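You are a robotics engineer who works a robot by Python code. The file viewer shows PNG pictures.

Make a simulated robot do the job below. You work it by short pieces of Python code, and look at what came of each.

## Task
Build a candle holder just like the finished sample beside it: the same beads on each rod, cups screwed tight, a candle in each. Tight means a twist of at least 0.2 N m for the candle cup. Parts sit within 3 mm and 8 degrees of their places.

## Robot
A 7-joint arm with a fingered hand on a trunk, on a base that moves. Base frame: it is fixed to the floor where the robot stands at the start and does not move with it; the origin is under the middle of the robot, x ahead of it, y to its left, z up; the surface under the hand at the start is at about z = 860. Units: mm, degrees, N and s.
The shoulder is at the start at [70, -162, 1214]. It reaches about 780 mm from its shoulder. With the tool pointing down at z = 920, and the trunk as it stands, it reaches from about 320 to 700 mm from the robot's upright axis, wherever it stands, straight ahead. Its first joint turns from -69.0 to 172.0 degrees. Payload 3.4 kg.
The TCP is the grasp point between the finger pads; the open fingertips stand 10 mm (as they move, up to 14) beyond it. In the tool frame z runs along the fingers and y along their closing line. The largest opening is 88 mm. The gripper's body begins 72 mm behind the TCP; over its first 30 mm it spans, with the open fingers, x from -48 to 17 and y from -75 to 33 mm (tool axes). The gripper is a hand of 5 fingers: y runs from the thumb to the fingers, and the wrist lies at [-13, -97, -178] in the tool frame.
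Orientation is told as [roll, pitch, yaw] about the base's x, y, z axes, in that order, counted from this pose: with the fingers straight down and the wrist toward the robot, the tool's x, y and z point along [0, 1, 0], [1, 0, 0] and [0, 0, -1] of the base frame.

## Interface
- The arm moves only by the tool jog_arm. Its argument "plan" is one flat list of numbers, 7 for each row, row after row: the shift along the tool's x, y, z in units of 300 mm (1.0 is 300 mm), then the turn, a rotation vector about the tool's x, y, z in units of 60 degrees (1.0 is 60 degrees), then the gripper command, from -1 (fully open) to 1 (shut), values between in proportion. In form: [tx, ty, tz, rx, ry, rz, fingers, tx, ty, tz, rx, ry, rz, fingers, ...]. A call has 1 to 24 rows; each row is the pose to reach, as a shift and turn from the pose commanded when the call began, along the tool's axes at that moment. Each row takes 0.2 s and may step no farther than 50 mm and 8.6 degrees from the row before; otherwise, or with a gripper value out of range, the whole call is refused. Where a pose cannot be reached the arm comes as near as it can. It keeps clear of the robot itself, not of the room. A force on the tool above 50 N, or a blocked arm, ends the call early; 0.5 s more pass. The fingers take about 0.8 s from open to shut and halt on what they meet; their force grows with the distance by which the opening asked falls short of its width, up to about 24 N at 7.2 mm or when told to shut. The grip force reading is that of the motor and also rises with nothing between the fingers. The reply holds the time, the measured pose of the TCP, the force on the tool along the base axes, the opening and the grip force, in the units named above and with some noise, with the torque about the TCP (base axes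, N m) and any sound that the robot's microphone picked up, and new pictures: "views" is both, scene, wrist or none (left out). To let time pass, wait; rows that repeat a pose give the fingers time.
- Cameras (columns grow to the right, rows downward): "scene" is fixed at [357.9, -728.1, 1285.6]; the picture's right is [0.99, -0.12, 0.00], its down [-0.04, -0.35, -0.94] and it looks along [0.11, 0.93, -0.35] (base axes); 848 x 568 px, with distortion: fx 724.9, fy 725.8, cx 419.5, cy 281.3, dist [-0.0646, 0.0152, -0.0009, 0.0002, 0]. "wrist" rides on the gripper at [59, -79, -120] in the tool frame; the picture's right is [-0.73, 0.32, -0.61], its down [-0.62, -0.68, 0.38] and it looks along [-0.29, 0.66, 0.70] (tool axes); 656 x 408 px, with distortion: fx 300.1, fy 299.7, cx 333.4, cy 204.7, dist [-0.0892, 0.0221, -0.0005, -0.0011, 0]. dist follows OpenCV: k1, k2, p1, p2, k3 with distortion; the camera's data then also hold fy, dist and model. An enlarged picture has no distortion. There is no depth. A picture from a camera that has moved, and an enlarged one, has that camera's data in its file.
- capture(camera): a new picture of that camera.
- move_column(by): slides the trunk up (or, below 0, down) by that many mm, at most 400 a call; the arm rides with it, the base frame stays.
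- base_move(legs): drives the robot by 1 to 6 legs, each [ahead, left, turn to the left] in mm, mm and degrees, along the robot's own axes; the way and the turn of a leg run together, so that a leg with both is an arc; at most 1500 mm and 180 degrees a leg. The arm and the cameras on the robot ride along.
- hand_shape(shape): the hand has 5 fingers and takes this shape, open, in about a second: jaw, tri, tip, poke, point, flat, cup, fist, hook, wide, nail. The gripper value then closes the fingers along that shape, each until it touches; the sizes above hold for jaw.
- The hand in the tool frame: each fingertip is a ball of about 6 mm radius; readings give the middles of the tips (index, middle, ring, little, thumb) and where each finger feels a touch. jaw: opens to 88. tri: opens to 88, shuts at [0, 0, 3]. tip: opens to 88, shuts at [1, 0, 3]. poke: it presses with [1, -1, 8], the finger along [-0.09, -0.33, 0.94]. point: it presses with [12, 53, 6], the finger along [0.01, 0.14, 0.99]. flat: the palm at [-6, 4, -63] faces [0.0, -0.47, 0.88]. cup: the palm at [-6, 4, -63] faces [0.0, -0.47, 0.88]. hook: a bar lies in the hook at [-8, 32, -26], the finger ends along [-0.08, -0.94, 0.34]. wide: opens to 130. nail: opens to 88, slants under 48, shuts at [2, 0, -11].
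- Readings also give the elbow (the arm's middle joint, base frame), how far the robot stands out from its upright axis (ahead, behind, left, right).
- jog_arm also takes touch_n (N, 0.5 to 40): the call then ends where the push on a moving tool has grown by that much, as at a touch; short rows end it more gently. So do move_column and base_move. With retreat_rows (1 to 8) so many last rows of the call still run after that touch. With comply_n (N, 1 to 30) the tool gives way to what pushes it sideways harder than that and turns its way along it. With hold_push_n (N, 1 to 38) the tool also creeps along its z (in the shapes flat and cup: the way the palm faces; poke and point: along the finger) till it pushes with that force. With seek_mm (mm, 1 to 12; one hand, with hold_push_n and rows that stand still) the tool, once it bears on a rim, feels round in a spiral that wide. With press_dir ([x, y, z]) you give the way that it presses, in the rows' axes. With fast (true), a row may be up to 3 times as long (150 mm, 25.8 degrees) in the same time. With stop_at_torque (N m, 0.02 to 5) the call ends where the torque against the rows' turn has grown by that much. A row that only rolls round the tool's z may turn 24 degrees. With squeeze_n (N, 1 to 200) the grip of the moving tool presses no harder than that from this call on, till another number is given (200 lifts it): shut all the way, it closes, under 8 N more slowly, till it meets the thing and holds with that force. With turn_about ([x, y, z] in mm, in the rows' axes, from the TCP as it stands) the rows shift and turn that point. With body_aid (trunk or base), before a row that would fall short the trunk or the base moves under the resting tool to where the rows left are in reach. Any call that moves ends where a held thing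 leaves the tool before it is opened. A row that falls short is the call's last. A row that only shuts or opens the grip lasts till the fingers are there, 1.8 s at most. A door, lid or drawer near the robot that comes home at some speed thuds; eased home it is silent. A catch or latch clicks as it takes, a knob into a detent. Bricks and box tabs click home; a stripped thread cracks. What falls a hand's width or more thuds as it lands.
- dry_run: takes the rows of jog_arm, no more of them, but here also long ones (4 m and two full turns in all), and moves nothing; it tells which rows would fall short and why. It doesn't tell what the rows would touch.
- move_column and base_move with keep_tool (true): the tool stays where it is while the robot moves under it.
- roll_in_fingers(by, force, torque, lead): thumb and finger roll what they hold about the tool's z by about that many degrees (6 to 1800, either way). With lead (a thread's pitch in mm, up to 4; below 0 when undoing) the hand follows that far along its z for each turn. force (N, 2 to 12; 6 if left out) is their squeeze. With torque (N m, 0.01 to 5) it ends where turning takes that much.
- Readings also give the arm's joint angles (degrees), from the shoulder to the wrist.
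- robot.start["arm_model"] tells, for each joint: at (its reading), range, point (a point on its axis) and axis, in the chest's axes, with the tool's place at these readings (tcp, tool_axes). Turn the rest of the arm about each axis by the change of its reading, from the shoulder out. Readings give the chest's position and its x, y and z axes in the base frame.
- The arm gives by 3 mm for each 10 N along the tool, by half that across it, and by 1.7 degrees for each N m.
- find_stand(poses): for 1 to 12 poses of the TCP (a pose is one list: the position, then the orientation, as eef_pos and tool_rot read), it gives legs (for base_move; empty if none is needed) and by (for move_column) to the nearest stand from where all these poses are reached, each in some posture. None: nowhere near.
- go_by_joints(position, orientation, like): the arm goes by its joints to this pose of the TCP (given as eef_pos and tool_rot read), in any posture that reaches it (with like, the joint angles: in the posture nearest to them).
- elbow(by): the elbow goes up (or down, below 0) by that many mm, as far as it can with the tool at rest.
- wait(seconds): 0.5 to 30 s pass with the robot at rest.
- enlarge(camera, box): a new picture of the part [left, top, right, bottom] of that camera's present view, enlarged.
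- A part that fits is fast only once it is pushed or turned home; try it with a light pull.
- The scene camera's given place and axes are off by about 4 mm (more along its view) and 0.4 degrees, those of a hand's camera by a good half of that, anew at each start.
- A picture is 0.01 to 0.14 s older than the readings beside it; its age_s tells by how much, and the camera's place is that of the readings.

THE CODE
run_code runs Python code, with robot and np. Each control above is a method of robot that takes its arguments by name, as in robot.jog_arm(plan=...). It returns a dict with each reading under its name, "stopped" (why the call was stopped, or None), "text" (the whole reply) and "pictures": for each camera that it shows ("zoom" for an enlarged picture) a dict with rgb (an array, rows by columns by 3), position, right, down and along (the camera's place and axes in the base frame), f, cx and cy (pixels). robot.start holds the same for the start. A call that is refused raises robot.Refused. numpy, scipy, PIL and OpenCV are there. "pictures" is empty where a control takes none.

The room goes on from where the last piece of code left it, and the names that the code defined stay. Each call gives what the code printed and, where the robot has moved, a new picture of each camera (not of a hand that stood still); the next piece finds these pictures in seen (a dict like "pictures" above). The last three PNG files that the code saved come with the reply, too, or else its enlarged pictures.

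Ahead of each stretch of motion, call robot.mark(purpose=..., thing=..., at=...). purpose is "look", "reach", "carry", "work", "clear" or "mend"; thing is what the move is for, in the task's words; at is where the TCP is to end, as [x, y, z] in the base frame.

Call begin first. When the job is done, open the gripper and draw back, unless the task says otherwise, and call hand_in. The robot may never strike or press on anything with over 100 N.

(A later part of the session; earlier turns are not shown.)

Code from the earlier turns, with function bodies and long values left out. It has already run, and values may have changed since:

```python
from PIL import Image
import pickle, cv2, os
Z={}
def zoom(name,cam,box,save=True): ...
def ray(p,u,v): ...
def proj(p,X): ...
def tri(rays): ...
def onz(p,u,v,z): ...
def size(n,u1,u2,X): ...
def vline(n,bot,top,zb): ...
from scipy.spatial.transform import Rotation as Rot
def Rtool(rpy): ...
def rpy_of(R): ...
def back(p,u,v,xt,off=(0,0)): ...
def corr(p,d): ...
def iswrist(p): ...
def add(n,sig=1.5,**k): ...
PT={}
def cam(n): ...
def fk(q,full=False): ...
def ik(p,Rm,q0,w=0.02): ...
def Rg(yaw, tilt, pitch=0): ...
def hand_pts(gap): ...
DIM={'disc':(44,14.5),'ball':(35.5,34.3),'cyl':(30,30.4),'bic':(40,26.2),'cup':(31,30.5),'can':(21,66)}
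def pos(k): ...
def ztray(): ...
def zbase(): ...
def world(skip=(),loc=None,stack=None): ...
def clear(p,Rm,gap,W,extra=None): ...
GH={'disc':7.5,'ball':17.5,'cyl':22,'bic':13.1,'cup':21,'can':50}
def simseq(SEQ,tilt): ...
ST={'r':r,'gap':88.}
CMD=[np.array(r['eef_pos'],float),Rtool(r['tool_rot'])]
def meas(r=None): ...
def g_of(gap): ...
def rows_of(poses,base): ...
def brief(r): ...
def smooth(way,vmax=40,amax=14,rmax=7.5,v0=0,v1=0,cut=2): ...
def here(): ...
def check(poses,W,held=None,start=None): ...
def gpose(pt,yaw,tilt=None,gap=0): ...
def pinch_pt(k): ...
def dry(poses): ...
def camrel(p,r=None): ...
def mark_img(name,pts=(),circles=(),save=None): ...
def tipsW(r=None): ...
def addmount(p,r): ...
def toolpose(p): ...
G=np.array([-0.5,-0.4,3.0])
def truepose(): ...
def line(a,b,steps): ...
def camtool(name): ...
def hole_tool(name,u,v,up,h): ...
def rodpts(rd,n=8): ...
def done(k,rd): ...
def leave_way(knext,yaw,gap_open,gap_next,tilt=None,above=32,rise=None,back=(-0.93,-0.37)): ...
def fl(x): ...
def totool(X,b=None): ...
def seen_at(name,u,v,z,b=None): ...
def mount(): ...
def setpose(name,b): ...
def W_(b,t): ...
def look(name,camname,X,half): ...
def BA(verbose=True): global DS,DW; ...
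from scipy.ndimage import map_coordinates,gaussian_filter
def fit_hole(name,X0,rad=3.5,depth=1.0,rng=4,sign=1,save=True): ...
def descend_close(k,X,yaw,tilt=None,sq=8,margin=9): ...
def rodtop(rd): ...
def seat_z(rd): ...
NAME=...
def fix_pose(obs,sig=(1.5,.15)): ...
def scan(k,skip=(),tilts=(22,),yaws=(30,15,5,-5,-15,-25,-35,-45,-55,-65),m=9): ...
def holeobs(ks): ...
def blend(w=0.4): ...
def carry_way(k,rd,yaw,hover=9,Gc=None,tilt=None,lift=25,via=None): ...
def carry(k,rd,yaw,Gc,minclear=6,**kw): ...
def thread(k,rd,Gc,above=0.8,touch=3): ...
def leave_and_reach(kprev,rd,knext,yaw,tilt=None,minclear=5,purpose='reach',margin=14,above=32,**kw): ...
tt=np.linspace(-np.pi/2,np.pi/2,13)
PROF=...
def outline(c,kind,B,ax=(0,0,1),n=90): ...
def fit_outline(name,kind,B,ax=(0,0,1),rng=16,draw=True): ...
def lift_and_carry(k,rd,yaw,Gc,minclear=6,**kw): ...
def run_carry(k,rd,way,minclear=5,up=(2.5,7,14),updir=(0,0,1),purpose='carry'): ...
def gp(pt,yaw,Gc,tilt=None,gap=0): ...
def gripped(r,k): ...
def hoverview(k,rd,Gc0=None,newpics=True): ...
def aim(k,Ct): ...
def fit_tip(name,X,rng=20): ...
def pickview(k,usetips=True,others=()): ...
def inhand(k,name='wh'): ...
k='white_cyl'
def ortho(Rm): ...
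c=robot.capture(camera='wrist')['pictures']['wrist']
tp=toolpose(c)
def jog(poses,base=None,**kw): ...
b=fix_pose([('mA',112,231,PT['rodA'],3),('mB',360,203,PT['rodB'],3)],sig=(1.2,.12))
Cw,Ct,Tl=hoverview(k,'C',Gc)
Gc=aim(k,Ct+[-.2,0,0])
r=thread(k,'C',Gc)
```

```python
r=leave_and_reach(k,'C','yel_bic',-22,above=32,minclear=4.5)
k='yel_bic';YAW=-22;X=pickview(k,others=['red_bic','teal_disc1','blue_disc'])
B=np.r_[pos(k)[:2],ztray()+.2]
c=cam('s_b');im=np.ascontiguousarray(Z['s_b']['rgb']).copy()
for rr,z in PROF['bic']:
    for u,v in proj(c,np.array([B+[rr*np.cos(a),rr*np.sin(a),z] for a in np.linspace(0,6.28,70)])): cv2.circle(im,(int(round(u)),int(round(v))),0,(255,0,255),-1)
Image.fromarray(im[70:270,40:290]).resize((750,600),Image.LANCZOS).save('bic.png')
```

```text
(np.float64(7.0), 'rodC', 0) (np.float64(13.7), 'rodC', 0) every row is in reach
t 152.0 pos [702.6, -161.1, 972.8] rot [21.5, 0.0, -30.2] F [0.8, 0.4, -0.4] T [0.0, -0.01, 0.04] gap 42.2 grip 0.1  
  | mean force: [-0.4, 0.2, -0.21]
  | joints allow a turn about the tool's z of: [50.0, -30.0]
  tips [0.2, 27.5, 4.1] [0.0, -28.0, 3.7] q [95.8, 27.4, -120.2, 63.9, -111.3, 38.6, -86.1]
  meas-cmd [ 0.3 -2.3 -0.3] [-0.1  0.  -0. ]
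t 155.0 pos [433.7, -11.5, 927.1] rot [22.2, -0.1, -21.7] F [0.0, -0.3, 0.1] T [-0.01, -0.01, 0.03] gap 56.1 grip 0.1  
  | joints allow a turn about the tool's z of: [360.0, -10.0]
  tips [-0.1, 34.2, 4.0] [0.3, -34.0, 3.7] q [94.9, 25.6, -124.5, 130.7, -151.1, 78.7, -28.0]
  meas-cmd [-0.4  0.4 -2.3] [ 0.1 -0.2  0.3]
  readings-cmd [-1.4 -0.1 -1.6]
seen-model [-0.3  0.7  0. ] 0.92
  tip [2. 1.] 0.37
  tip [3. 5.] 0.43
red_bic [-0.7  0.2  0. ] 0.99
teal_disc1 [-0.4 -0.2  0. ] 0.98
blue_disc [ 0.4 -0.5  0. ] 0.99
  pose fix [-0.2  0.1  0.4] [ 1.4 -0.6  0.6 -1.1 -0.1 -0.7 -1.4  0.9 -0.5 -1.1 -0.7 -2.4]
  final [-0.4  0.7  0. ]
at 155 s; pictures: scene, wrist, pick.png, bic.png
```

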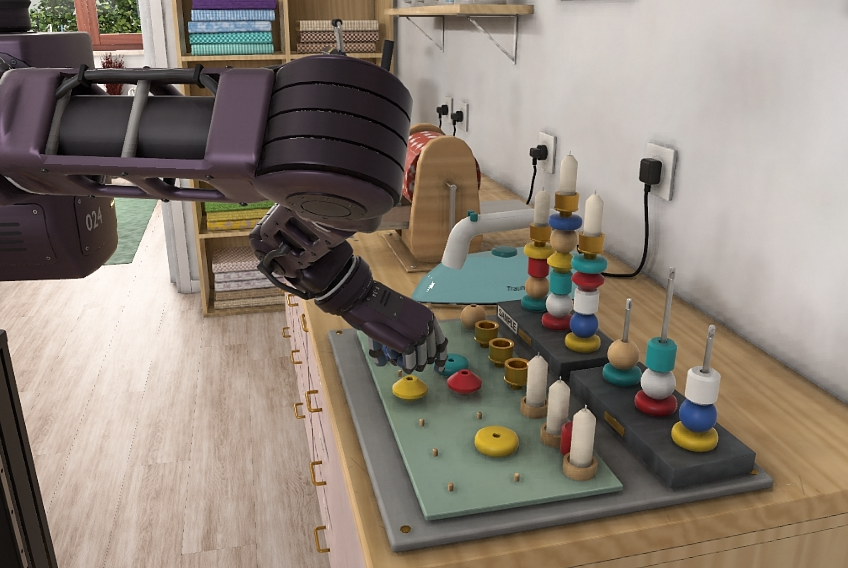

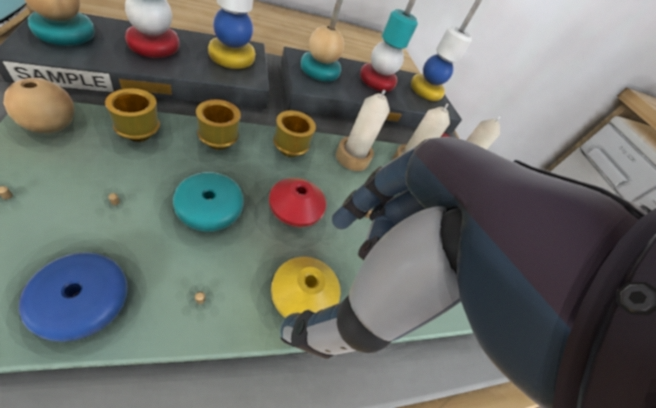

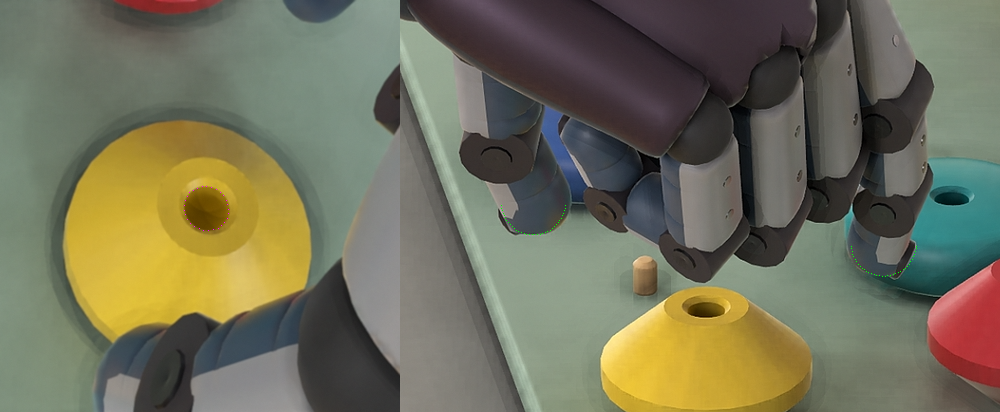

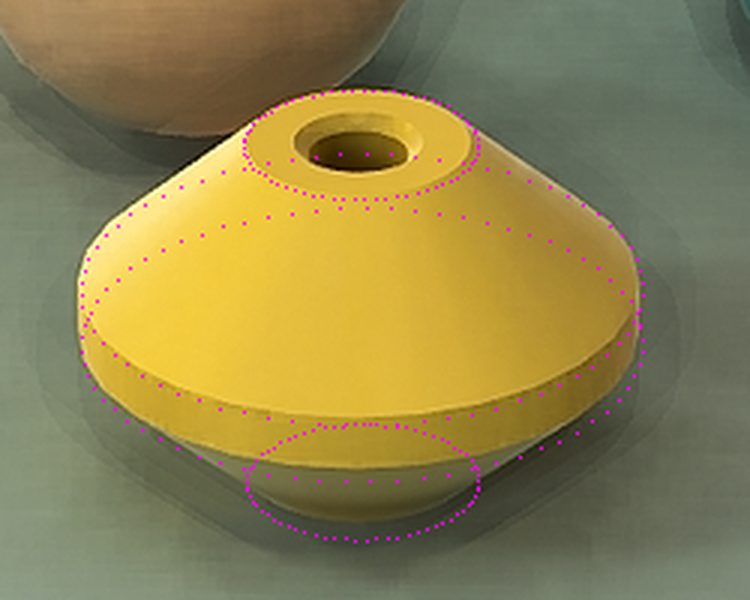

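```python
DIM.update(disc=(44,14.3),ball=(35.5,34),cyl=(29.4,30),bic=(40,26));GH.update(disc=7.3,ball=16.6,cyl=21,bic=12.6)
PROF['disc']=[(14.85+7.15*np.cos(t),7.15+7.15*np.sin(t)) for t in tt];PROF['ball']=[(17.75*np.cos(t),17+17.75*np.sin(t)) for t in np.linspace(-1.28,1.28,21)]
PROF['cyl']=[(11.8,0),(14.6,2.7),(14.6,27.3),(11.8,30)];PROF['bic']=[(8,0),(20,10.9),(20,15.1),(8,26)]
def ztray(): return 881.8
r=descend_close(k,X,YAW,sq=5);print(r['touch']);assert gripped(r,k)
Gc=inhand(k)
look('sp','scene',CMD[0],71);mark_img('sp',[W_(CMD,r['fingertips'][i]) for i in (0,4)],[(W_(CMD,Gc),20)])
```

```text
clear (np.float64(12.9), 'red_bic', 2)
t 157.7 pos [434.8, -10.3, 895.6] rot [22.2, -0.1, -21.7] F [0.1, 0.1, -0.6] T [0.02, -0.02, -0.02] gap 31.9 grip 4.6  
  | touch: [[0.1, 18.7, 3.8], -, -, -, [-1.4, -19.2, 3.4]]
  | joints allow a turn about the tool's z of: [360.0, -10.0]
  tips [0.5, 22.6, 4.2] [0.3, -23.5, 3.1] q [89.8, 23.9, -127.5, 126.1, -156.8, 77.3, -26.1]
  meas-cmd [ 1.   1.  -1.9] [ 0.1 -0.2  0.3]
[[0.1, 18.7, 3.8], None, None, None, [-1.4, -19.2, 3.4]]
touch [[0.1, 18.7, 3.8], None, None, None, [-1.4, -19.2, 3.4]]
in hand [-1.4  0.6  2.6] score 0.85
at 158 s; pictures: scene, wrist, sp.png
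```

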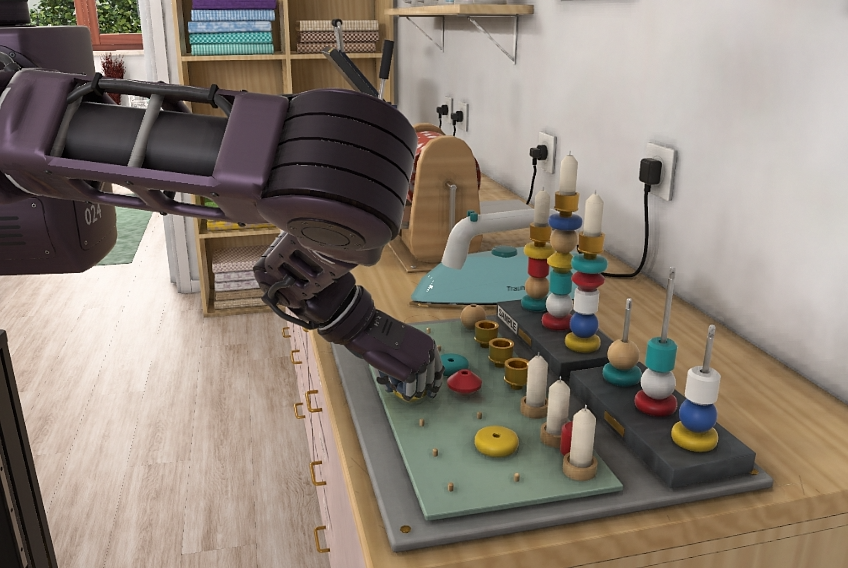

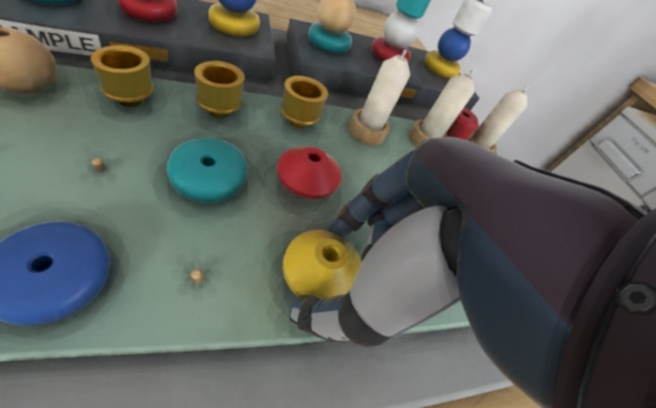

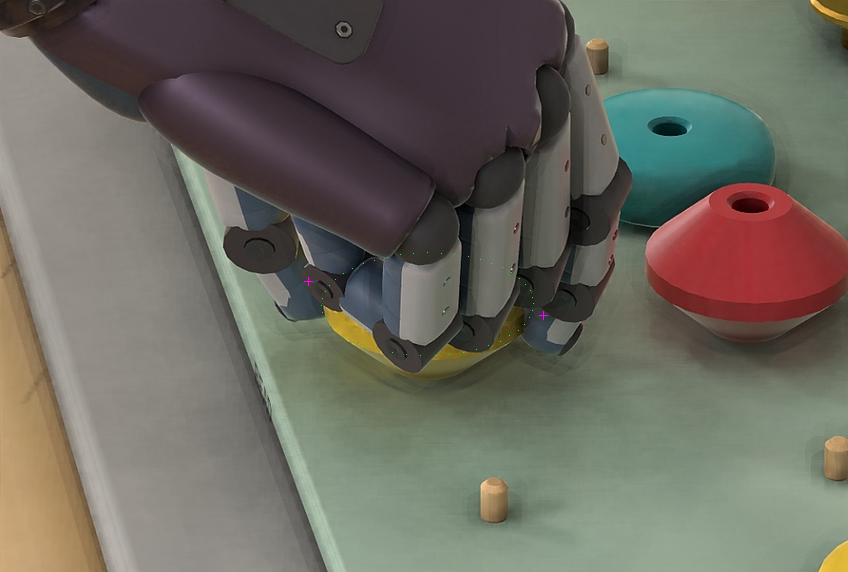

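```python
r=lift_and_carry(k,'B',-40,Gc,via=rodtop('B')+[-55,8,GH['bic']+23]);Cw,Ct,Tl=hoverview(k,'B',Gc)
```

```text
(np.float64(17.1), 'red_bic', 0) (np.float64(9.0), 'rodB', 10) every row is in reach
t 161.4 pos [688.8, -89.2, 1082.2] rot [22.5, -0.1, -39.6] F [0.6, 0.0, -0.8] T [-0.01, 0.01, 0.0] gap 30.7 grip 4.7  
  | touch: [[0.0, 18.1, 4.4], -, -, -, [0.5, -19.7, 2.7]]
  | joints allow a turn about the tool's z of: [40.0, -50.0]
  tips [-0.2, 20.9, 3.4] [0.3, -23.5, 3.1] q [107.2, 20.5, -116.9, 70.7, -109.3, 57.8, -71.9]
  meas-cmd [-0.2 -1.7  1.8] [ 0.3 -0.4  0.4]
  readings-cmd [-0.  -1.8  2. ]
wh [-1.  3.] 0.39 sh [  0. -11.] 0.57 
wh [1. 6.] 0.31 sh [ 3. -1.] 0.58 
centre-rod: wrist [-0.4 -0.5 22.8] both [-0.6 -0.2 24.3] miss 1.2 top hole-centre [ 0.5 -0.1] 0.96
at 161 s; pictures: scene, wrist, hover.png
```

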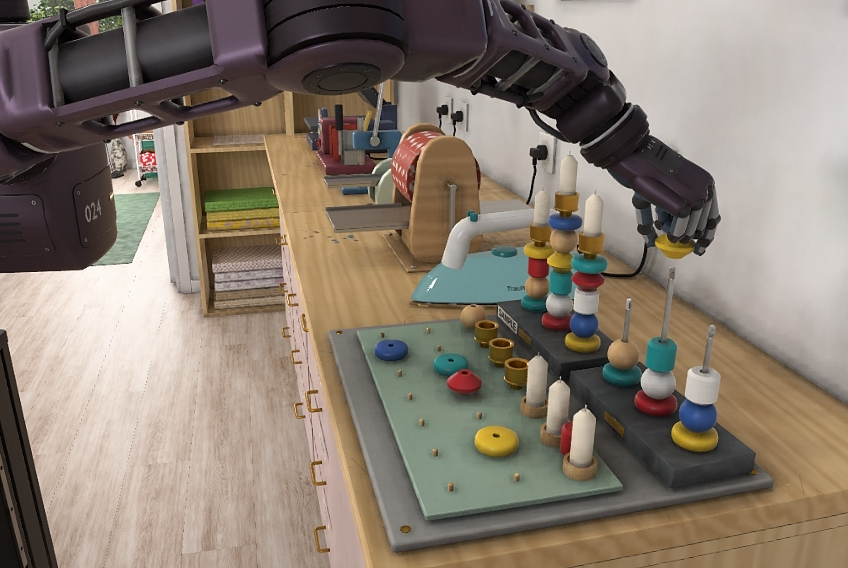

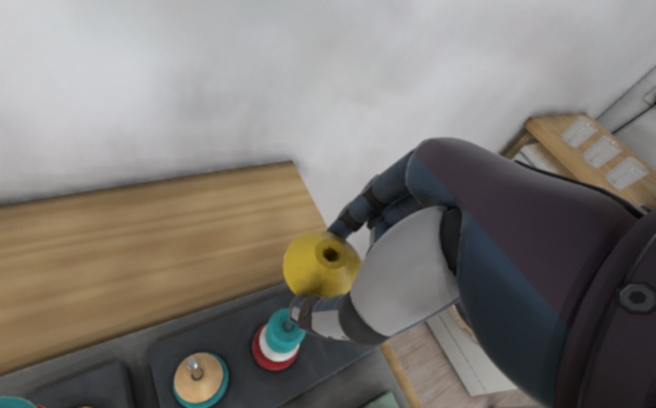

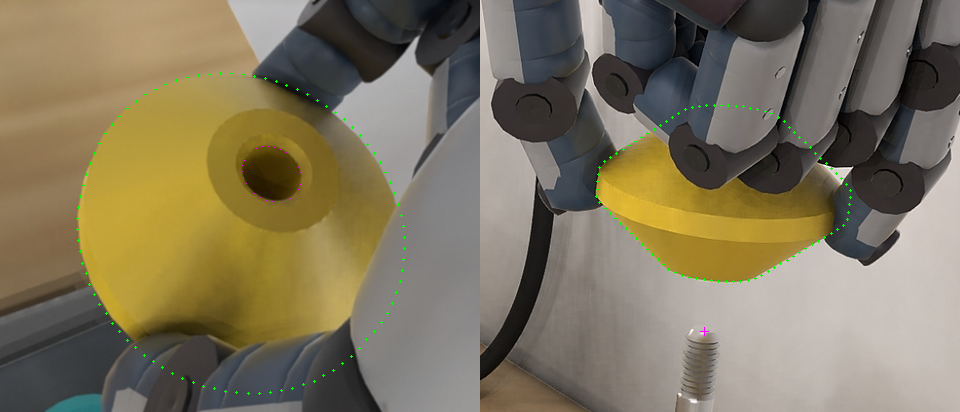

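```python
def blend(w=0.4,wr=0.6):
    c=robot.capture(camera='wrist')['pictures']['wrist'];tp=toolpose(c);e=(tp[0]+meas()[0])/2-CMD[0];print('  readings-cmd',e);CMD[0]=CMD[0]+w*e
    dv=Rot.from_matrix(ortho(tp[1]+meas()[1])@CMD[1].T).as_rotvec();CMD[1]=ortho(Rot.from_rotvec(dv*wr).as_matrix()@CMD[1])
def fit_circle(name,X0,rads=((2.0,0),),rng=3):
    c=cam(name);im=gaussian_filter(Z[name]['rgb'].astype(float),(1,1,0))
    an=np.linspace(0,2*np.pi,48,endpoint=False);U=np.c_[np.cos(an),np.sin(an),0*an]
    def samp(p): return np.stack([map_coordinates(im[...,i],p.T[::-1],order=1,mode='nearest') for i in range(3)],-1)
    def score(X): return np.mean([np.tanh(np.linalg.norm(samp(proj(c,X+[0,0,dz]+U*(rd+.2)))-samp(proj(c,X+[0,0,dz]+U*(rd-.2))),axis=1)/40).mean() for rd,dz in rads])
    X=np.array(X0,float)
    for st,n in ((0.2,int(rng/.2)),(0.05,4)):
        cand=[X+[i*st,j*st,0] for i in range(-n,n+1) for j in range(-n,n+1)];sc=[score(x) for x in cand];X=cand[int(np.argmax(sc))]
    return X,max(sc)
def rodfix(rds,apply=True):
    ob=[];ims=[]
    for rd in rds:
        n='m'+rd;look(n,'wrist',PT['rod'+rd],55);X,sc=fit_circle(n,PT['rod'+rd],rads=((2.0,0),(3.0,-1.0)));print('rod',rd,X-PT['rod'+rd],round(sc,2))
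        u,v=proj(cam(n),X);ob.append((n,u,v,PT['rod'+rd],3));im=np.ascontiguousarray(Z[n]['rgb']).copy()
        for a,b in proj(cam(n),np.array([X+[2*np.cos(t),2*np.sin(t),0] for t in np.linspace(0,6.28,24)])): cv2.circle(im,(int(round(a)),int(round(b))),0,(255,0,255),-1)
        u0=int(np.clip(u-100,0,456));v0=int(np.clip(v-100,0,212));ims.append(im[v0:v0+200,u0:u0+200])
    Image.fromarray(np.hstack(ims)).save('rods.png')
    b=fix_pose(ob,sig=(1.2,.05))
    if apply: CMD[:]=[b[0],ortho(b[1])]
blend(0,0.8);rodfix('A');Cw,Ct,Tl=hoverview(k,'B',Gc)
```

```text
readings-cmd [-0.  -1.1  1.2]
rod A [-1.  -0.1  0. ] 0.57
pose fix [ 0.9  0.   0.2  0.  -0.  -0. ] [-0.1 -0.2]
wh [-1.  3.] 0.39 sh [ -5. -10.] 0.57 
wh [1. 4.] 0.28 sh [1. 0.] 0.57 
centre-rod: wrist [ 0.5 -0.4 22.9] both [-0.1 -0.  24.4] miss 0.6 top hole-centre [ 0.6 -0.2] 0.96
at 161 s; pictures: rods.png, hover.png
```

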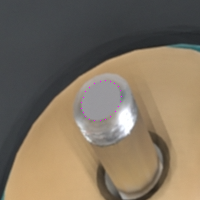

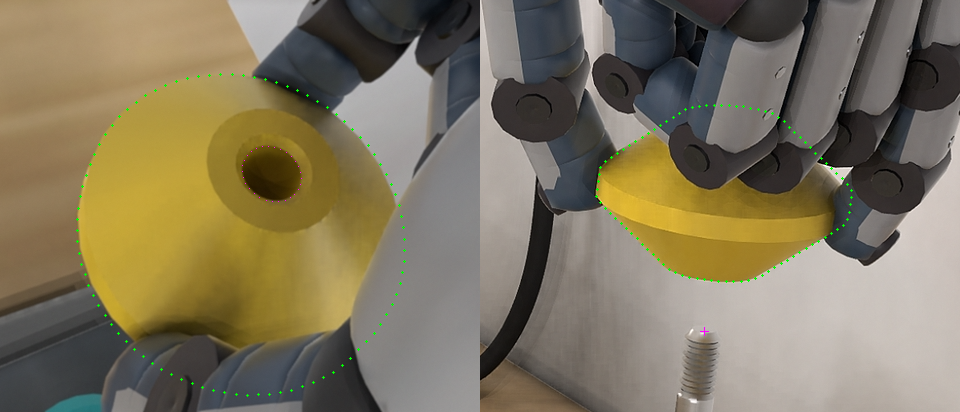

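```python
Gc=aim(k,Ct);r=thread(k,'B',Gc);assert not r['stopped'] and r['finger_gap']>25
done(k,'B')
SHAPE=['tip']
def hand_pts(gap):
    d=(88-gap)/2;C=[]
    th=[(0,-50.3+d,2,6),(0,-45+d*.6,-16.6,7.5),(3,-35.5+d*.3,-44,10),(5,-24.5,-72,13),(0,-40,-100,20)]
    if SHAPE[0]=='tip':
        ix=[(.7,49.4-d,2,6),(3,44-d*.65,-10.5,7),(6,37.5-d*.25,-30.5,7.5),(10,29,-66,8.5),(2,-30,-105,14)]
        md=[(-6.7,-3.4,-35.2,6),(-7,5,-21.5,7),(-7,29,-24,7.5),(-7,28.8,-68,8.5),(-8,-35,-108,14)]
        rg=[(-21.5,-7,-42,6),(-22,-1,-27,7),(-23,22.6,-28,7.5),(-23,25,-69,8.5),(-20,-35,-105,14)]
        lt=[(-31.3,-7,-45,6),(-33,-1,-34,6.5),(-37,16,-36,7),(-40,17,-69,8.5),(-34,-30,-92,14)]
    else:
        ix=[(5,49.4-d,2.5,6),(6,45-d*.65,-11,7),(8,39-d*.3,-31,7.5),(10,29,-66,8.5),(2,-30,-105,14)]
        md=[(-9,50-d,3,6),(-8,47-d*.65,-11,7),(-7,42-d*.3,-30,7.5),(-7,28.8,-68,8.5),(-8,-35,-108,14)]
        rg=[(-23,50-d,0,6),(-23,45-d*.65,-14,7),(-23,40-d*.35,-33,7.5),(-23,25,-69,8.5),(-20,-35,-105,14)]
        lt=[(-36,48-d*.92,-16+d*.14,6),(-37,41-d*.6,-26,6.5),(-38,32-d*.35,-41,7),(-40,17,-69,8.5),(-34,-30,-92,14)]
    wr=[(-13,-50,-115,36),(-13,-97,-178,45)]
    cm=[(59,-79,-120,14),(64,-90,-132,21),(20,-80,-150,12)]
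    for ch in (th,ix,md,rg,lt,wr,cm):
        ch=np.array(ch,float)
        for a,b in zip(ch[:-1],ch[1:]):
            n=max(2,int(np.linalg.norm((b-a)[:3])/4));C+=list(a+(b-a)*np.linspace(0,1,n)[:,None])
    return np.array(C)
SHAPE[0]='jaw';Gtip=G.copy();Gjaw=np.array([-1.5,-0.4,3.0]);G=Gjaw
W=world(['red_cyl']);q0=np.array(r['joint angles'])
for y in (-10,-3,4,10,17,25):
    p=pinch_pt('red_cyl');ps=gpose(p,y,0)
    print('pick',y,[clear(ps[0],ps[1],g,W) for g in (20,29,39)],ik(ps[0],ps[1],q0))
W=world(['rodA','red_cyl'])
for y in (-60,-45,0,10,17,25):
    p=np.r_[rodtop('A')[:2],seat_z('A')+21];ps=gpose(p,y,0)
    print('place',y,[min(clear(ps[0]+[0,0,z],ps[1],g,W) for z in (0,20,40,60)) for g in (20,41)],ik(ps[0],ps[1],q0))
SHAPE[0]='tip';G=Gtip
```

```text
clear (np.float64(18.3), 'rodC', 0) (np.float64(5.4), 'rodB') every row is in reach
t 165.6 pos [690.4, -88.1, 989.3] rot [22.5, -0.1, -39.6] F [-0.6, -0.5, -0.5] T [-0.01, 0.03, 0.02] gap 30.6 grip 5.2  
  | touch: [[-0.5, 19.2, 4.1], -, -, -, [0.2, -20.0, 3.3]]
  | joints allow a turn about the tool's z of: [50.0, -110.0]
  tips [0.0, 22.1, 3.2] [-1.4, -23.4, 2.7] q [97.5, 19.1, -119.8, 69.2, -119.1, 51.8, -63.4]
  meas-cmd [ 0.4  0.1 -0.9] [-0.  -0.1  0.1]
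underside over seat 0.7999999999998408
pick -10 [(np.float64(0.1), 'can3'), (np.float64(2.3), 'can2'), (np.float64(2.9), 'can2')] (array([  87.2,   35.3, -112.2,   91.8, -134.3,   57.9,  -92.4]), np.float64(0.00018878595097230374))
pick -3 [(np.float64(3.7), 'can3'), (np.float64(5.4), 'can2'), (np.float64(6.0), 'can2')] (array([  84.5,   37.8, -107.9,   92. , -134.6,   54.8, -101.9]), np.float64(0.00017015550117270277))
pick 4 [(np.float64(5.7), 'can3ring'), (np.float64(8.0), 'can2ring'), (np.float64(9.0), 'can2')] (array([  82.3,   39.7, -104.6,   91.7, -133.1,   51. , -111.7]), np.float64(0.0001413233844682254))
pick 10 [(np.float64(7.2), 'can3ring'), (np.float64(9.6), 'can2ring'), (np.float64(11.4), 'can2')] (array([  81.3,   40.9, -103. ,   91. , -130.4,   47.4, -120.4]), np.float64(0.00010610915003899289))
pick 17 [(np.float64(7.6), 'can3ring'), (np.float64(8.3), 'can3ring'), (np.float64(9.7), 'can3ring')] (array([  81.5,   41.8, -103.2,   89.7, -125.3,   42.6, -130.8]), np.float64(5.961113345374531e-05))
pick 25 [(np.float64(5.9), 'can3ring'), (np.float64(6.1), 'can3ring'), (np.float64(7.0), 'can3ring')] (array([  83.1,   42.1, -105.7,   87.6, -116.6,   36.7, -144.1]), np.float64(0.00013774611389411485))
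place -60 [(np.float64(-5.8), 'sampleC'), (np.float64(-5.8), 'sampleC')] (array([  86.5,  -17.6, -130.8,   11.5,  -89.5,   76.2,  -85.6]), np.float64(17.04111039377836))
place -45 [(np.float64(-15.8), 'sampleC'), (np.float64(-15.8), 'sampleC')] (array([  84.9,  -15.8, -111. ,   11.6, -108.6,   72.1,  -99.3]), np.float64(0.4488694001002804))
place 0 [(np.float64(7.4), 'yel_bic'), (np.float64(9.1), 'yel_bic')] (array([  90. ,    9.6, -107.3,   55. , -111.8,   52.1, -121.3]), np.float64(9.20957383804019e-05))
place 10 [(np.float64(13.2), 'yel_bic'), (np.float64(16.1), 'yel_bic')] (array([  88.9,   11.9, -104.7,   55.3, -108.2,   47.8, -134.8]), np.float64(0.00013399018272431486))
place 17 [(np.float64(15.0), 'wood1'), (np.float64(17.3), 'wood1')] (array([  88.1,   13. , -102.8,   54.4, -103.8,   45.4, -146.1]), np.float64(0.00023162097342991524))
place 25 [(np.float64(15.0), 'wood1'), (np.float64(17.3), 'wood1')] (array([  86.7,   13.6,  -99.6,   52.2,  -97.8,   44.2, -160.8]), np.float64(0.00042962635153262675))
at 166 s; pictures: scene, wrist
```

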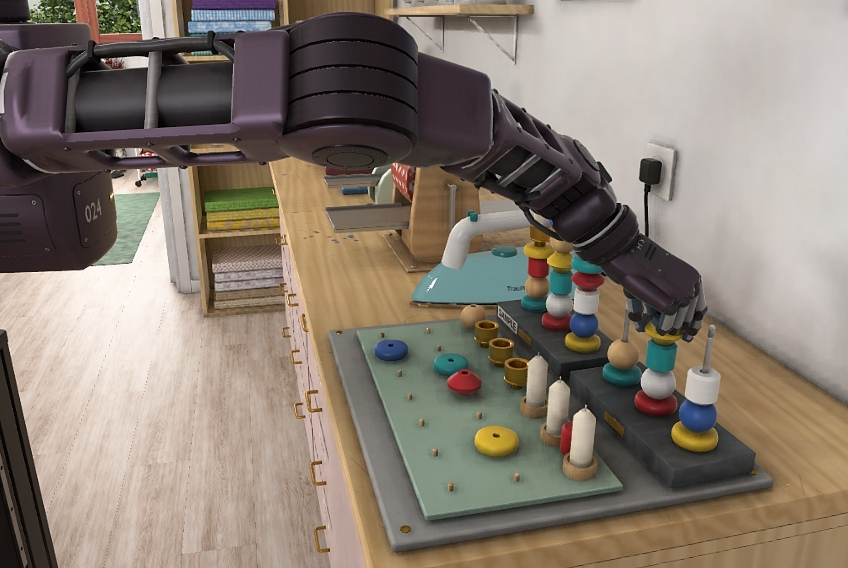

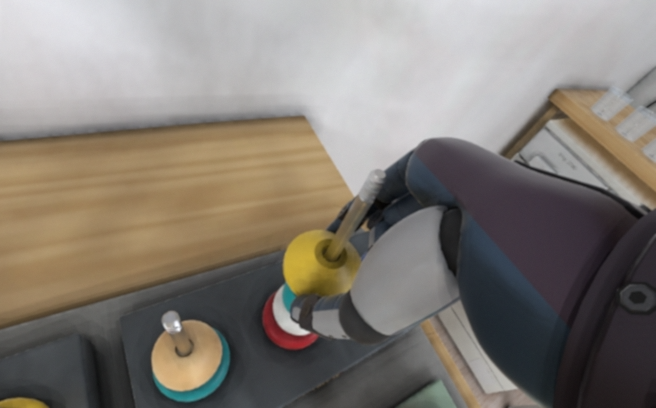

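```python
a=here();k='red_cyl';YAW=12
above=(pinch_pt(k)+[0,0,88]-Rg(YAW,0)@Gjaw,Rg(YAW,0),60)
way=[(a[0],a[1],52),(a[0]+[0,0,24],a[1],52),(a[0]+[-48,-16,36],a[1],52),(above[0]+[8,10,30],Rg(-12,10),56),above]
leg=smooth(way,amax=12);c=check(leg,world(['yel_bic']),start=way[0]);c2=check(leg[2:],world(),start=leg[1]);d=dry(leg);print(len(leg),c,c2,d)
SHAPE[0]='jaw';print(clear(above[0],above[1],88,world()));SHAPE[0]='tip'
assert min(c[0],c2[0])>4.5 and 'every row' in d
robot.mark(purpose='clear',thing=NAME['yel_bic'],at=fl(CMD[0]));jog([way[0]])
robot.mark(purpose='reach',thing=NAME[k],at=fl(pinch_pt(k)));r=jog(leg)
r=robot.hand_shape(shape='jaw');ST['r']=r;ST['gap']=88;brief(r);SHAPE[0]='jaw';G=Gjaw;blend()
```

```text
12 (np.float64(5.4), 'rodB', 0) (np.float64(9.2), 'yel_bic', 0) every row is in reach
(np.float64(40.7), 'yel_bic')
t 167.0 pos [690.3, -88.1, 989.3] rot [22.5, -0.1, -39.6] F [0.0, 1.0, -0.3] T [-0.02, 0.0, -0.01] gap 55.5 grip 0.1  
  | mean force: [0.17, -0.14, 0.02]
  | joints allow a turn about the tool's z of: [50.0, -110.0]
  tips [-0.8, 31.5, 4.1] [-1.3, -32.8, 3.1] q [97.5, 19.1, -119.7, 69.2, -119.1, 51.9, -63.4]
  meas-cmd [ 0.3  0.1 -0.9] [-0.  -0.1  0.1]
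t 169.8 pos [583.6, -137.3, 992.6] rot [0.0, 0.0, 11.7] F [-0.6, 0.5, 0.6] T [0.03, 0.03, -0.02] gap 62.0 grip 0.1  
  | joints allow a turn about the tool's z of: [100.0, -20.0]
  tips [-0.6, 34.7, 3.5] [0.6, -35.8, 3.1] q [107.0, 39.0, -123.9, 96.6, -113.7, 41.7, -118.9]
  meas-cmd [-1.3  0.4 -1.3] [-0.   0.  -0.3]
t 170.7 pos [583.6, -137.3, 992.8] rot [0.1, 0.0, 11.6] F [0.3, 0.1, 0.4] T [-0.02, 0.0, 0.0] gap 77.7 grip 0.1  
  tips [5.2, 47.1, 3.4] [-0.3, -49.5, 1.3] q [107.0, 39.0, -123.9, 96.6, -113.6, 41.7, -118.9]
  readings-cmd [-0.8  0.4 -0.5]
at 171 s; pictures: scene, wrist
```

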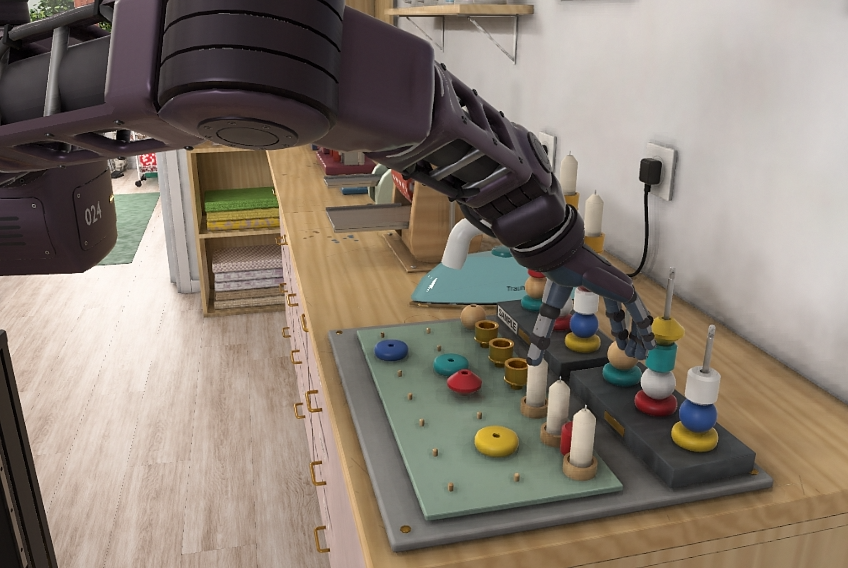

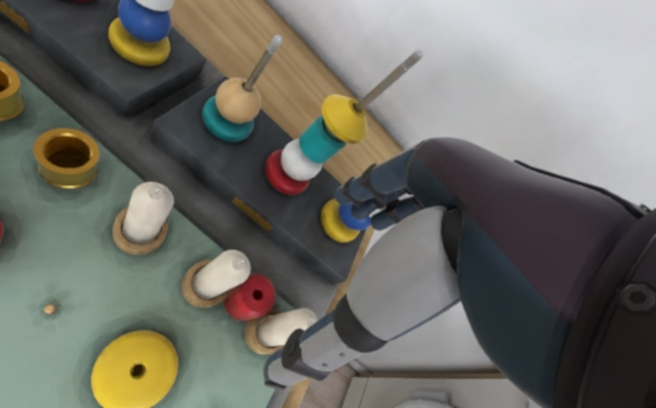

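```python
PT['yel_disc2']=np.array([510.0,-119.3,896.1])
ob=holeobs(['red_cyl','yel_disc2'])
for rd in 'AB':
    n='m'+rd;look(n,'wrist',PT['rod'+rd],55);Xr,sc=fit_circle(n,PT['rod'+rd],rads=((2.0,0),(3.0,-1.0)));print(rd,Xr-PT['rod'+rd],sc)
b=fix_pose(ob,sig=(1.2,.1));CMD[:]=[b[0],ortho(b[1])]
look('wp','wrist',pos(k),70);X,sc=fit_hole('wp',pos(k));print(X-pos(k))
pre=gpose(X+[0,0,GH['cyl']-30+26],YAW,0,gap=44)
leg=smooth([here(),gpose(X+[0,0,60],YAW,0,gap=44),pre],amax=9);c=check(leg,world([k]));print(c);assert c[0]>5
r=jog(leg,touch_n=4)
look('sp','scene',CMD[0]+[0,0,20],90);mark_img('sp',[W_(CMD,t) for t in r['fingertips']]);print(r['fingertips'])
look('wp2','wrist',pos(k),90);X2,sc=fit_hole('wp2',X);print(X2-X,sc)
```

```text
red_cyl [ 0.7 -1.2  0. ] 0.99
yel_disc2 [ 0.1 -0.7  0. ] 0.94
A [-0.3 -0.4  0. ] 0.5829798816462967
B [-0.2 -0.2  0. ] 0.4259489791383322
pose fix [-0.1  0.7 -1.   0.   0.   0. ] [-0.8 -0.2  0.5  0.1]
[ 0.2 -0.2  0. ]
(np.float64(17.8), 'can3', 2)
t 173.9 pos [585.0, -137.9, 930.9] rot [0.2, 0.1, 12.2] F [-0.2, 0.4, -0.4] T [-0.01, 0.0, 0.0] gap 44.2 grip 0.1  
  | joints allow a turn about the tool's z of: [100.0, -10.0]
  tips [5.6, 28.5, 3.1] [0.5, -28.6, 3.6] q [98.3, 37.9, -123.9, 93.2, -123.0, 37.7, -114.0]
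  meas-cmd [-0.1  0.1 -1. ] [0.2 0.1 0.2]
[[5.6, 28.5, 3.1], [-8.4, 27.7, 2.9], [-23.4, 28.5, -0.1], [-36.2, 31.2, -10.1], [0.5, -28.6, 3.6]]
[0.7 0.2 0. ] 0.9866712374541067
at 174 s; pictures: scene, wrist, wp.png, sp.png, wp2.png
```

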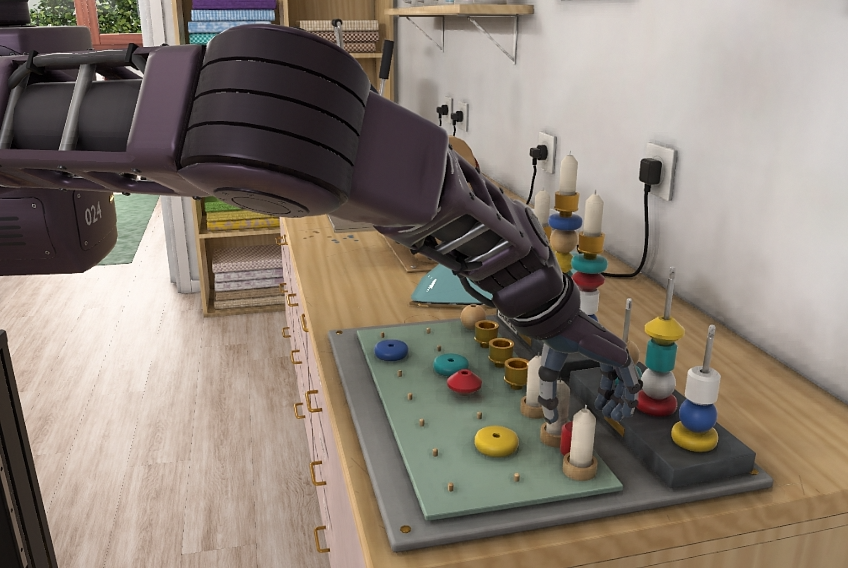

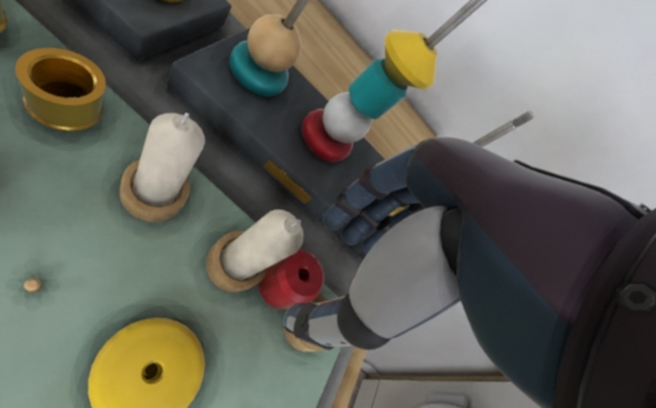

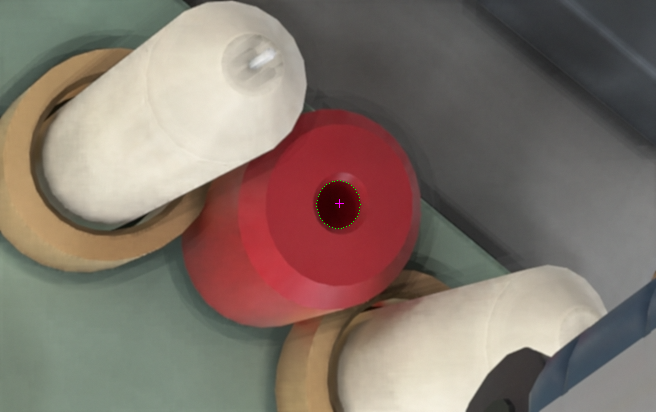

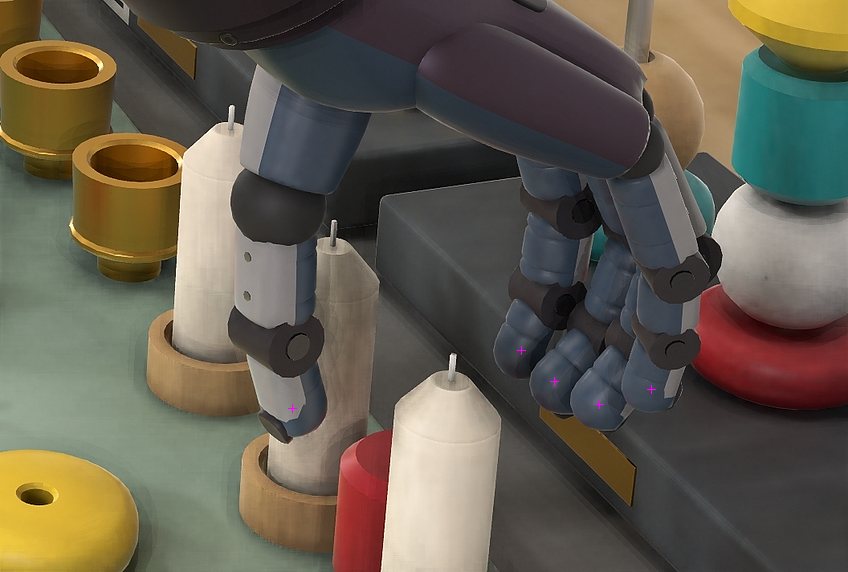

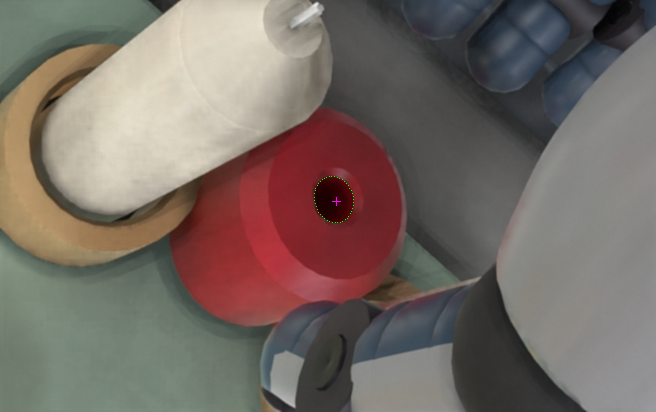

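```python
HOLD=[19.]
def g_of(gap):
    if gap==0: gap=HOLD[0]
    return float(np.clip(1-gap/44,-1,1))
X=(X+2*X2)/3;tg=gpose(X+[0,0,GH['cyl']-30],YAW,0,gap=38)
leg=smooth([here(),tg],amax=8);c=check(leg,world([k]));print(c);assert c[0]>5
r=jog(leg+[(tg[0],tg[1],0)],squeeze_n=7);print(r['fingertips'])
Gc=inhand(k)
look('sp','scene',CMD[0]+[0,0,20],90);mark_img('sp',[pos('can3'),pos('can2')])
```

```text
(np.float64(10.8), 'can3ring', 3)
t 176.3 pos [586.1, -137.7, 907.0] rot [0.1, 0.1, 12.2] F [0.0, 0.2, -0.5] T [-0.05, -0.01, -0.02] gap 23.2 grip 4.6  
  | touch: [[4.2, 13.8, 3.3], [-8.2, 14.3, 2.8], -, -, [-1.4, -14.4, 1.5]]
  | joints allow a turn about the tool's z of: [100.0, -10.0]
  tips [4.7, 18.2, 3.6] [-0.2, -19.5, 1.6] q [94.5, 37.2, -123.5, 91.0, -126.8, 36.2, -112.1]
  meas-cmd [0.6 0.1 1.1] [0.1 0.1 0.2]
[[4.7, 18.2, 3.6], [-9.5, 17.6, 3.4], [-23.5, 12.1, -0.1], [-35.2, 14.1, -10.1], [-0.2, -19.5, 1.6]]
in hand [-0.9  0.9  3. ] score 0.98
at 176 s; pictures: scene, wrist, sp.png
```

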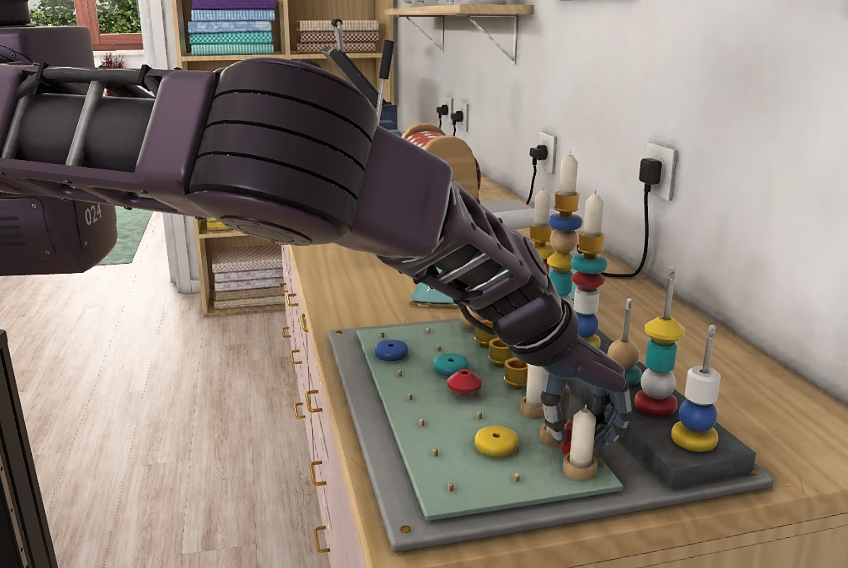

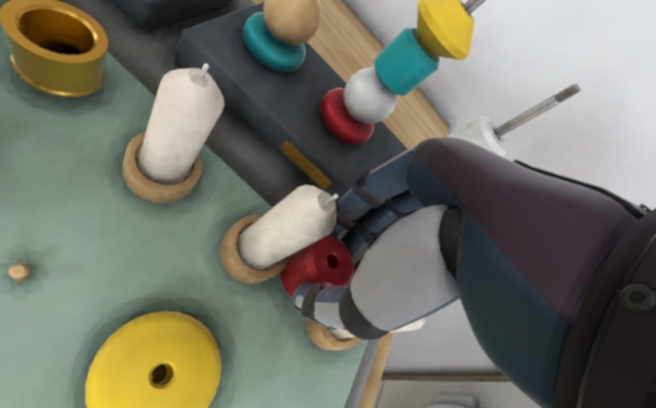

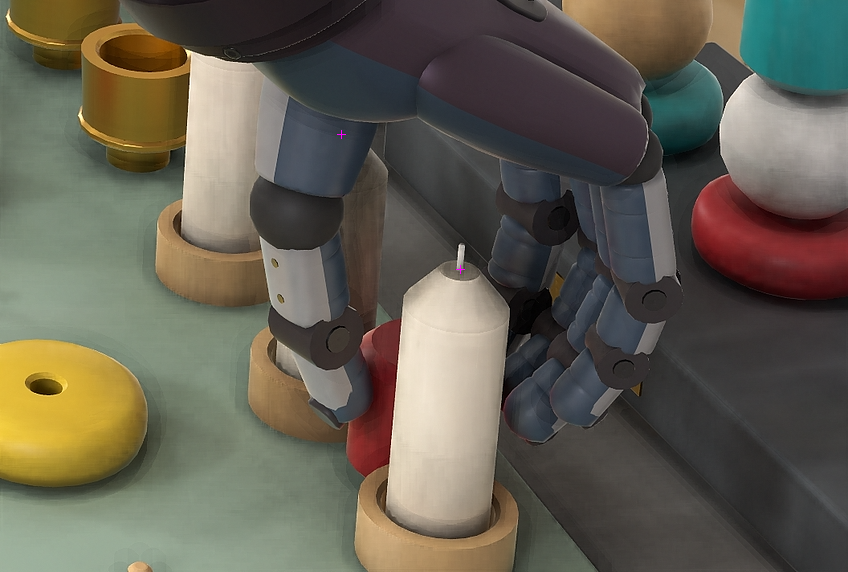

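```python
c0=W_(CMD,Gc);e=rodtop('A')+[0,0,GH['cyl']+9]
way=[gp(c0+[5,0,85],12,Gc,0),gp(c0+[12,12,128],12,Gc,0),gp(e+[-50,-5,14],13,Gc,0),gp(e+[0,0,12],14,Gc,0),gp(e,14,Gc,0)]
r=run_carry(k,'A',way,updir=(.06,0,1),minclear=4);Cw,Ct,Tl=hoverview(k,'A',Gc)
```

```text
(np.float64(3.6), 'can2ring', 0) (np.float64(5.8), 'can3', 0) every row is in reach
t 179.6 pos [675.6, -18.0, 1029.1] rot [0.1, -0.2, 14.0] F [0.9, 0.6, 0.1] T [0.02, -0.01, 0.0] gap 21.5 grip 4.5  
  | touch: [[3.5, 14.2, 4.3], [-8.0, 13.3, 4.0], -, -, [-1.2, -14.2, 2.5]]
  | joints allow a turn about the tool's z of: [60.0, -10.0]
  tips [4.7, 18.2, 3.6] [0.6, -19.3, 3.1] q [99.8, 13.0, -113.5, 59.4, -94.0, 45.9, -140.0]
  meas-cmd [-1.1  0.7  0. ] [ 0.1 -0.2  0. ]
  readings-cmd [-0.9 -0.1 -0.2]
wh [-3.  4.] 0.52 sh [-7.  7.] 0.70 
wh [ 4. -3.] 0.52 sh [-3.  2.] 0.70 
centre-rod: wrist [-1.1 -0.  23.9] both [-1.1 -0.1 22.9] miss 1.3 top hole-centre [ 0.1 -0.1] 0.99
at 180 s; pictures: scene, wrist, hover.png
```

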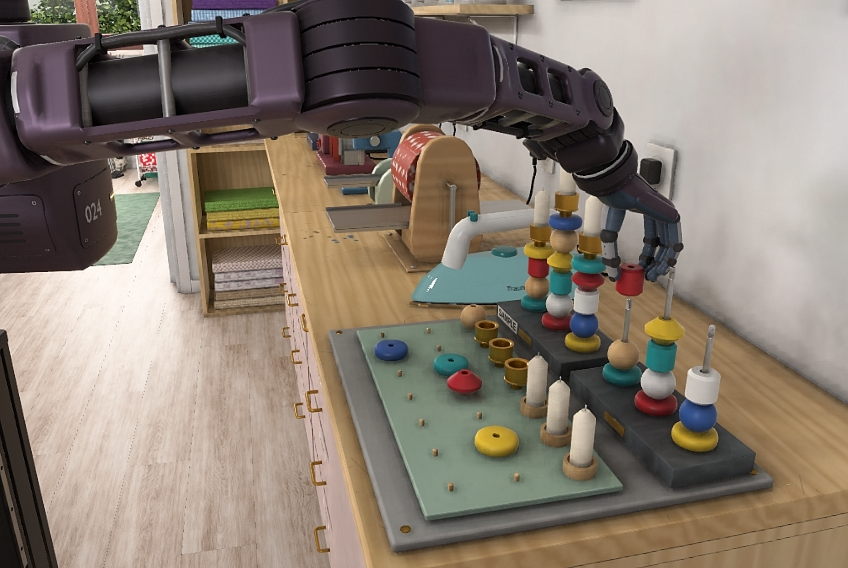

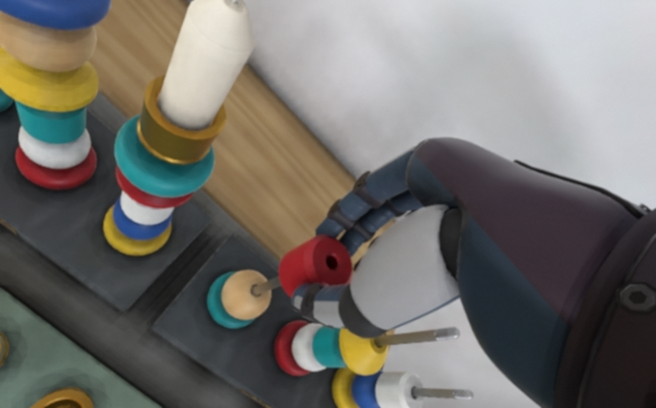

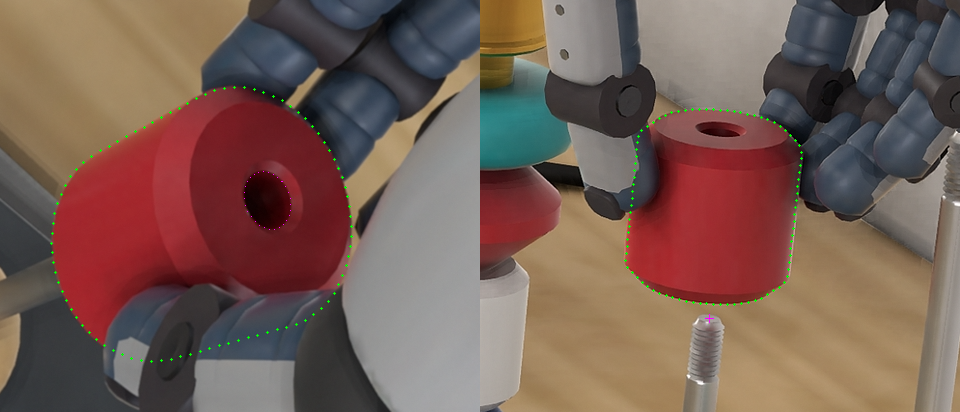

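```python
rodfix('BC');Cw,Ct,Tl=hoverview(k,'A',Gc)
assert np.linalg.norm((Ct-rodtop('A'))[:2])<2.5
Gc=aim(k,Ct);r=thread(k,'A',Gc)
scan('yel_disc2',tilts=(0,),yaws=(25,12,0,-12,-25));scan('red_bic',tilts=(0,),yaws=(25,12,0,-12,-25,-40));scan('teal_disc1',skip=['red_bic'],tilts=(0,),yaws=(25,12,0,-12,-25,-40));scan('wood2',tilts=(0,),yaws=(25,12,0,-12,-25,-40))
```

```text
rod B [ 2.3 -0.2  0. ] 0.55
rod C [ 2.4 -1.1  0. ] 0.55
pose fix [-1.2 -0.8 -1.   0.   0.  -0. ] [ 0.4  0.4 -0.7 -0.2]
wh [-3.  4.] 0.51 sh [-2.  0.] 0.69 
wh [-1.  1.] 0.50 sh [1. 0.] 0.69 
centre-rod: wrist [-2.3 -0.8 22.9] both [-2.1 -0.9 22.8] miss 0.3 top hole-centre [0.1 0.1] 0.99
clear (np.float64(16.3), 'yel_bic', 0) (np.float64(11.6), 'rodA') every row is in reach
t 182.6 pos [678.2, -18.0, 970.7] rot [0.0, -0.2, 14.0] F [-0.7, -0.2, 0.1] T [0.0, -0.01, 0.01] gap 21.7 grip 5.0  
  | touch: [[3.2, 13.0, 3.4], [-8.0, 12.5, 3.6], -, -, [-0.6, -15.5, 3.1]]
  | joints allow a turn about the tool's z of: [60.0, -10.0]
  tips [4.3, 16.8, 4.0] [0.1, -19.0, 2.8] q [93.4, 11.1, -115.1, 55.5, -97.5, 40.7, -138.7]
  meas-cmd [1.  0.5 0.5] [-0.  -0.1 -0. ]
underside over seat 0.7999999999999545
yel_disc2 0 25:3.9can2ring 12:5.2can2ring 0:6.3can2ring -12:6.6can2ring -25:10.1can2ring
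red_bic 0 25:5.2cup3 12:5.6cup3 0:7.7cup3 -12:7.4cup3 -25:10.5cup3 -40:12.5teal_disc1
teal_disc1 0 25:3.5cup2 12:4.3cup2 0:6.6cup2 -12:6.1cup2 -25:9.1cup2 -40:16.0cup2
wood2 0 25:26.0cup1 12:16.4cup1 0:7.8cup1 -12:0.1cup1 -25:-4.2cup1 -40:-3.7cup1
at 183 s; pictures: scene, wrist, rods.png, hover.png
```

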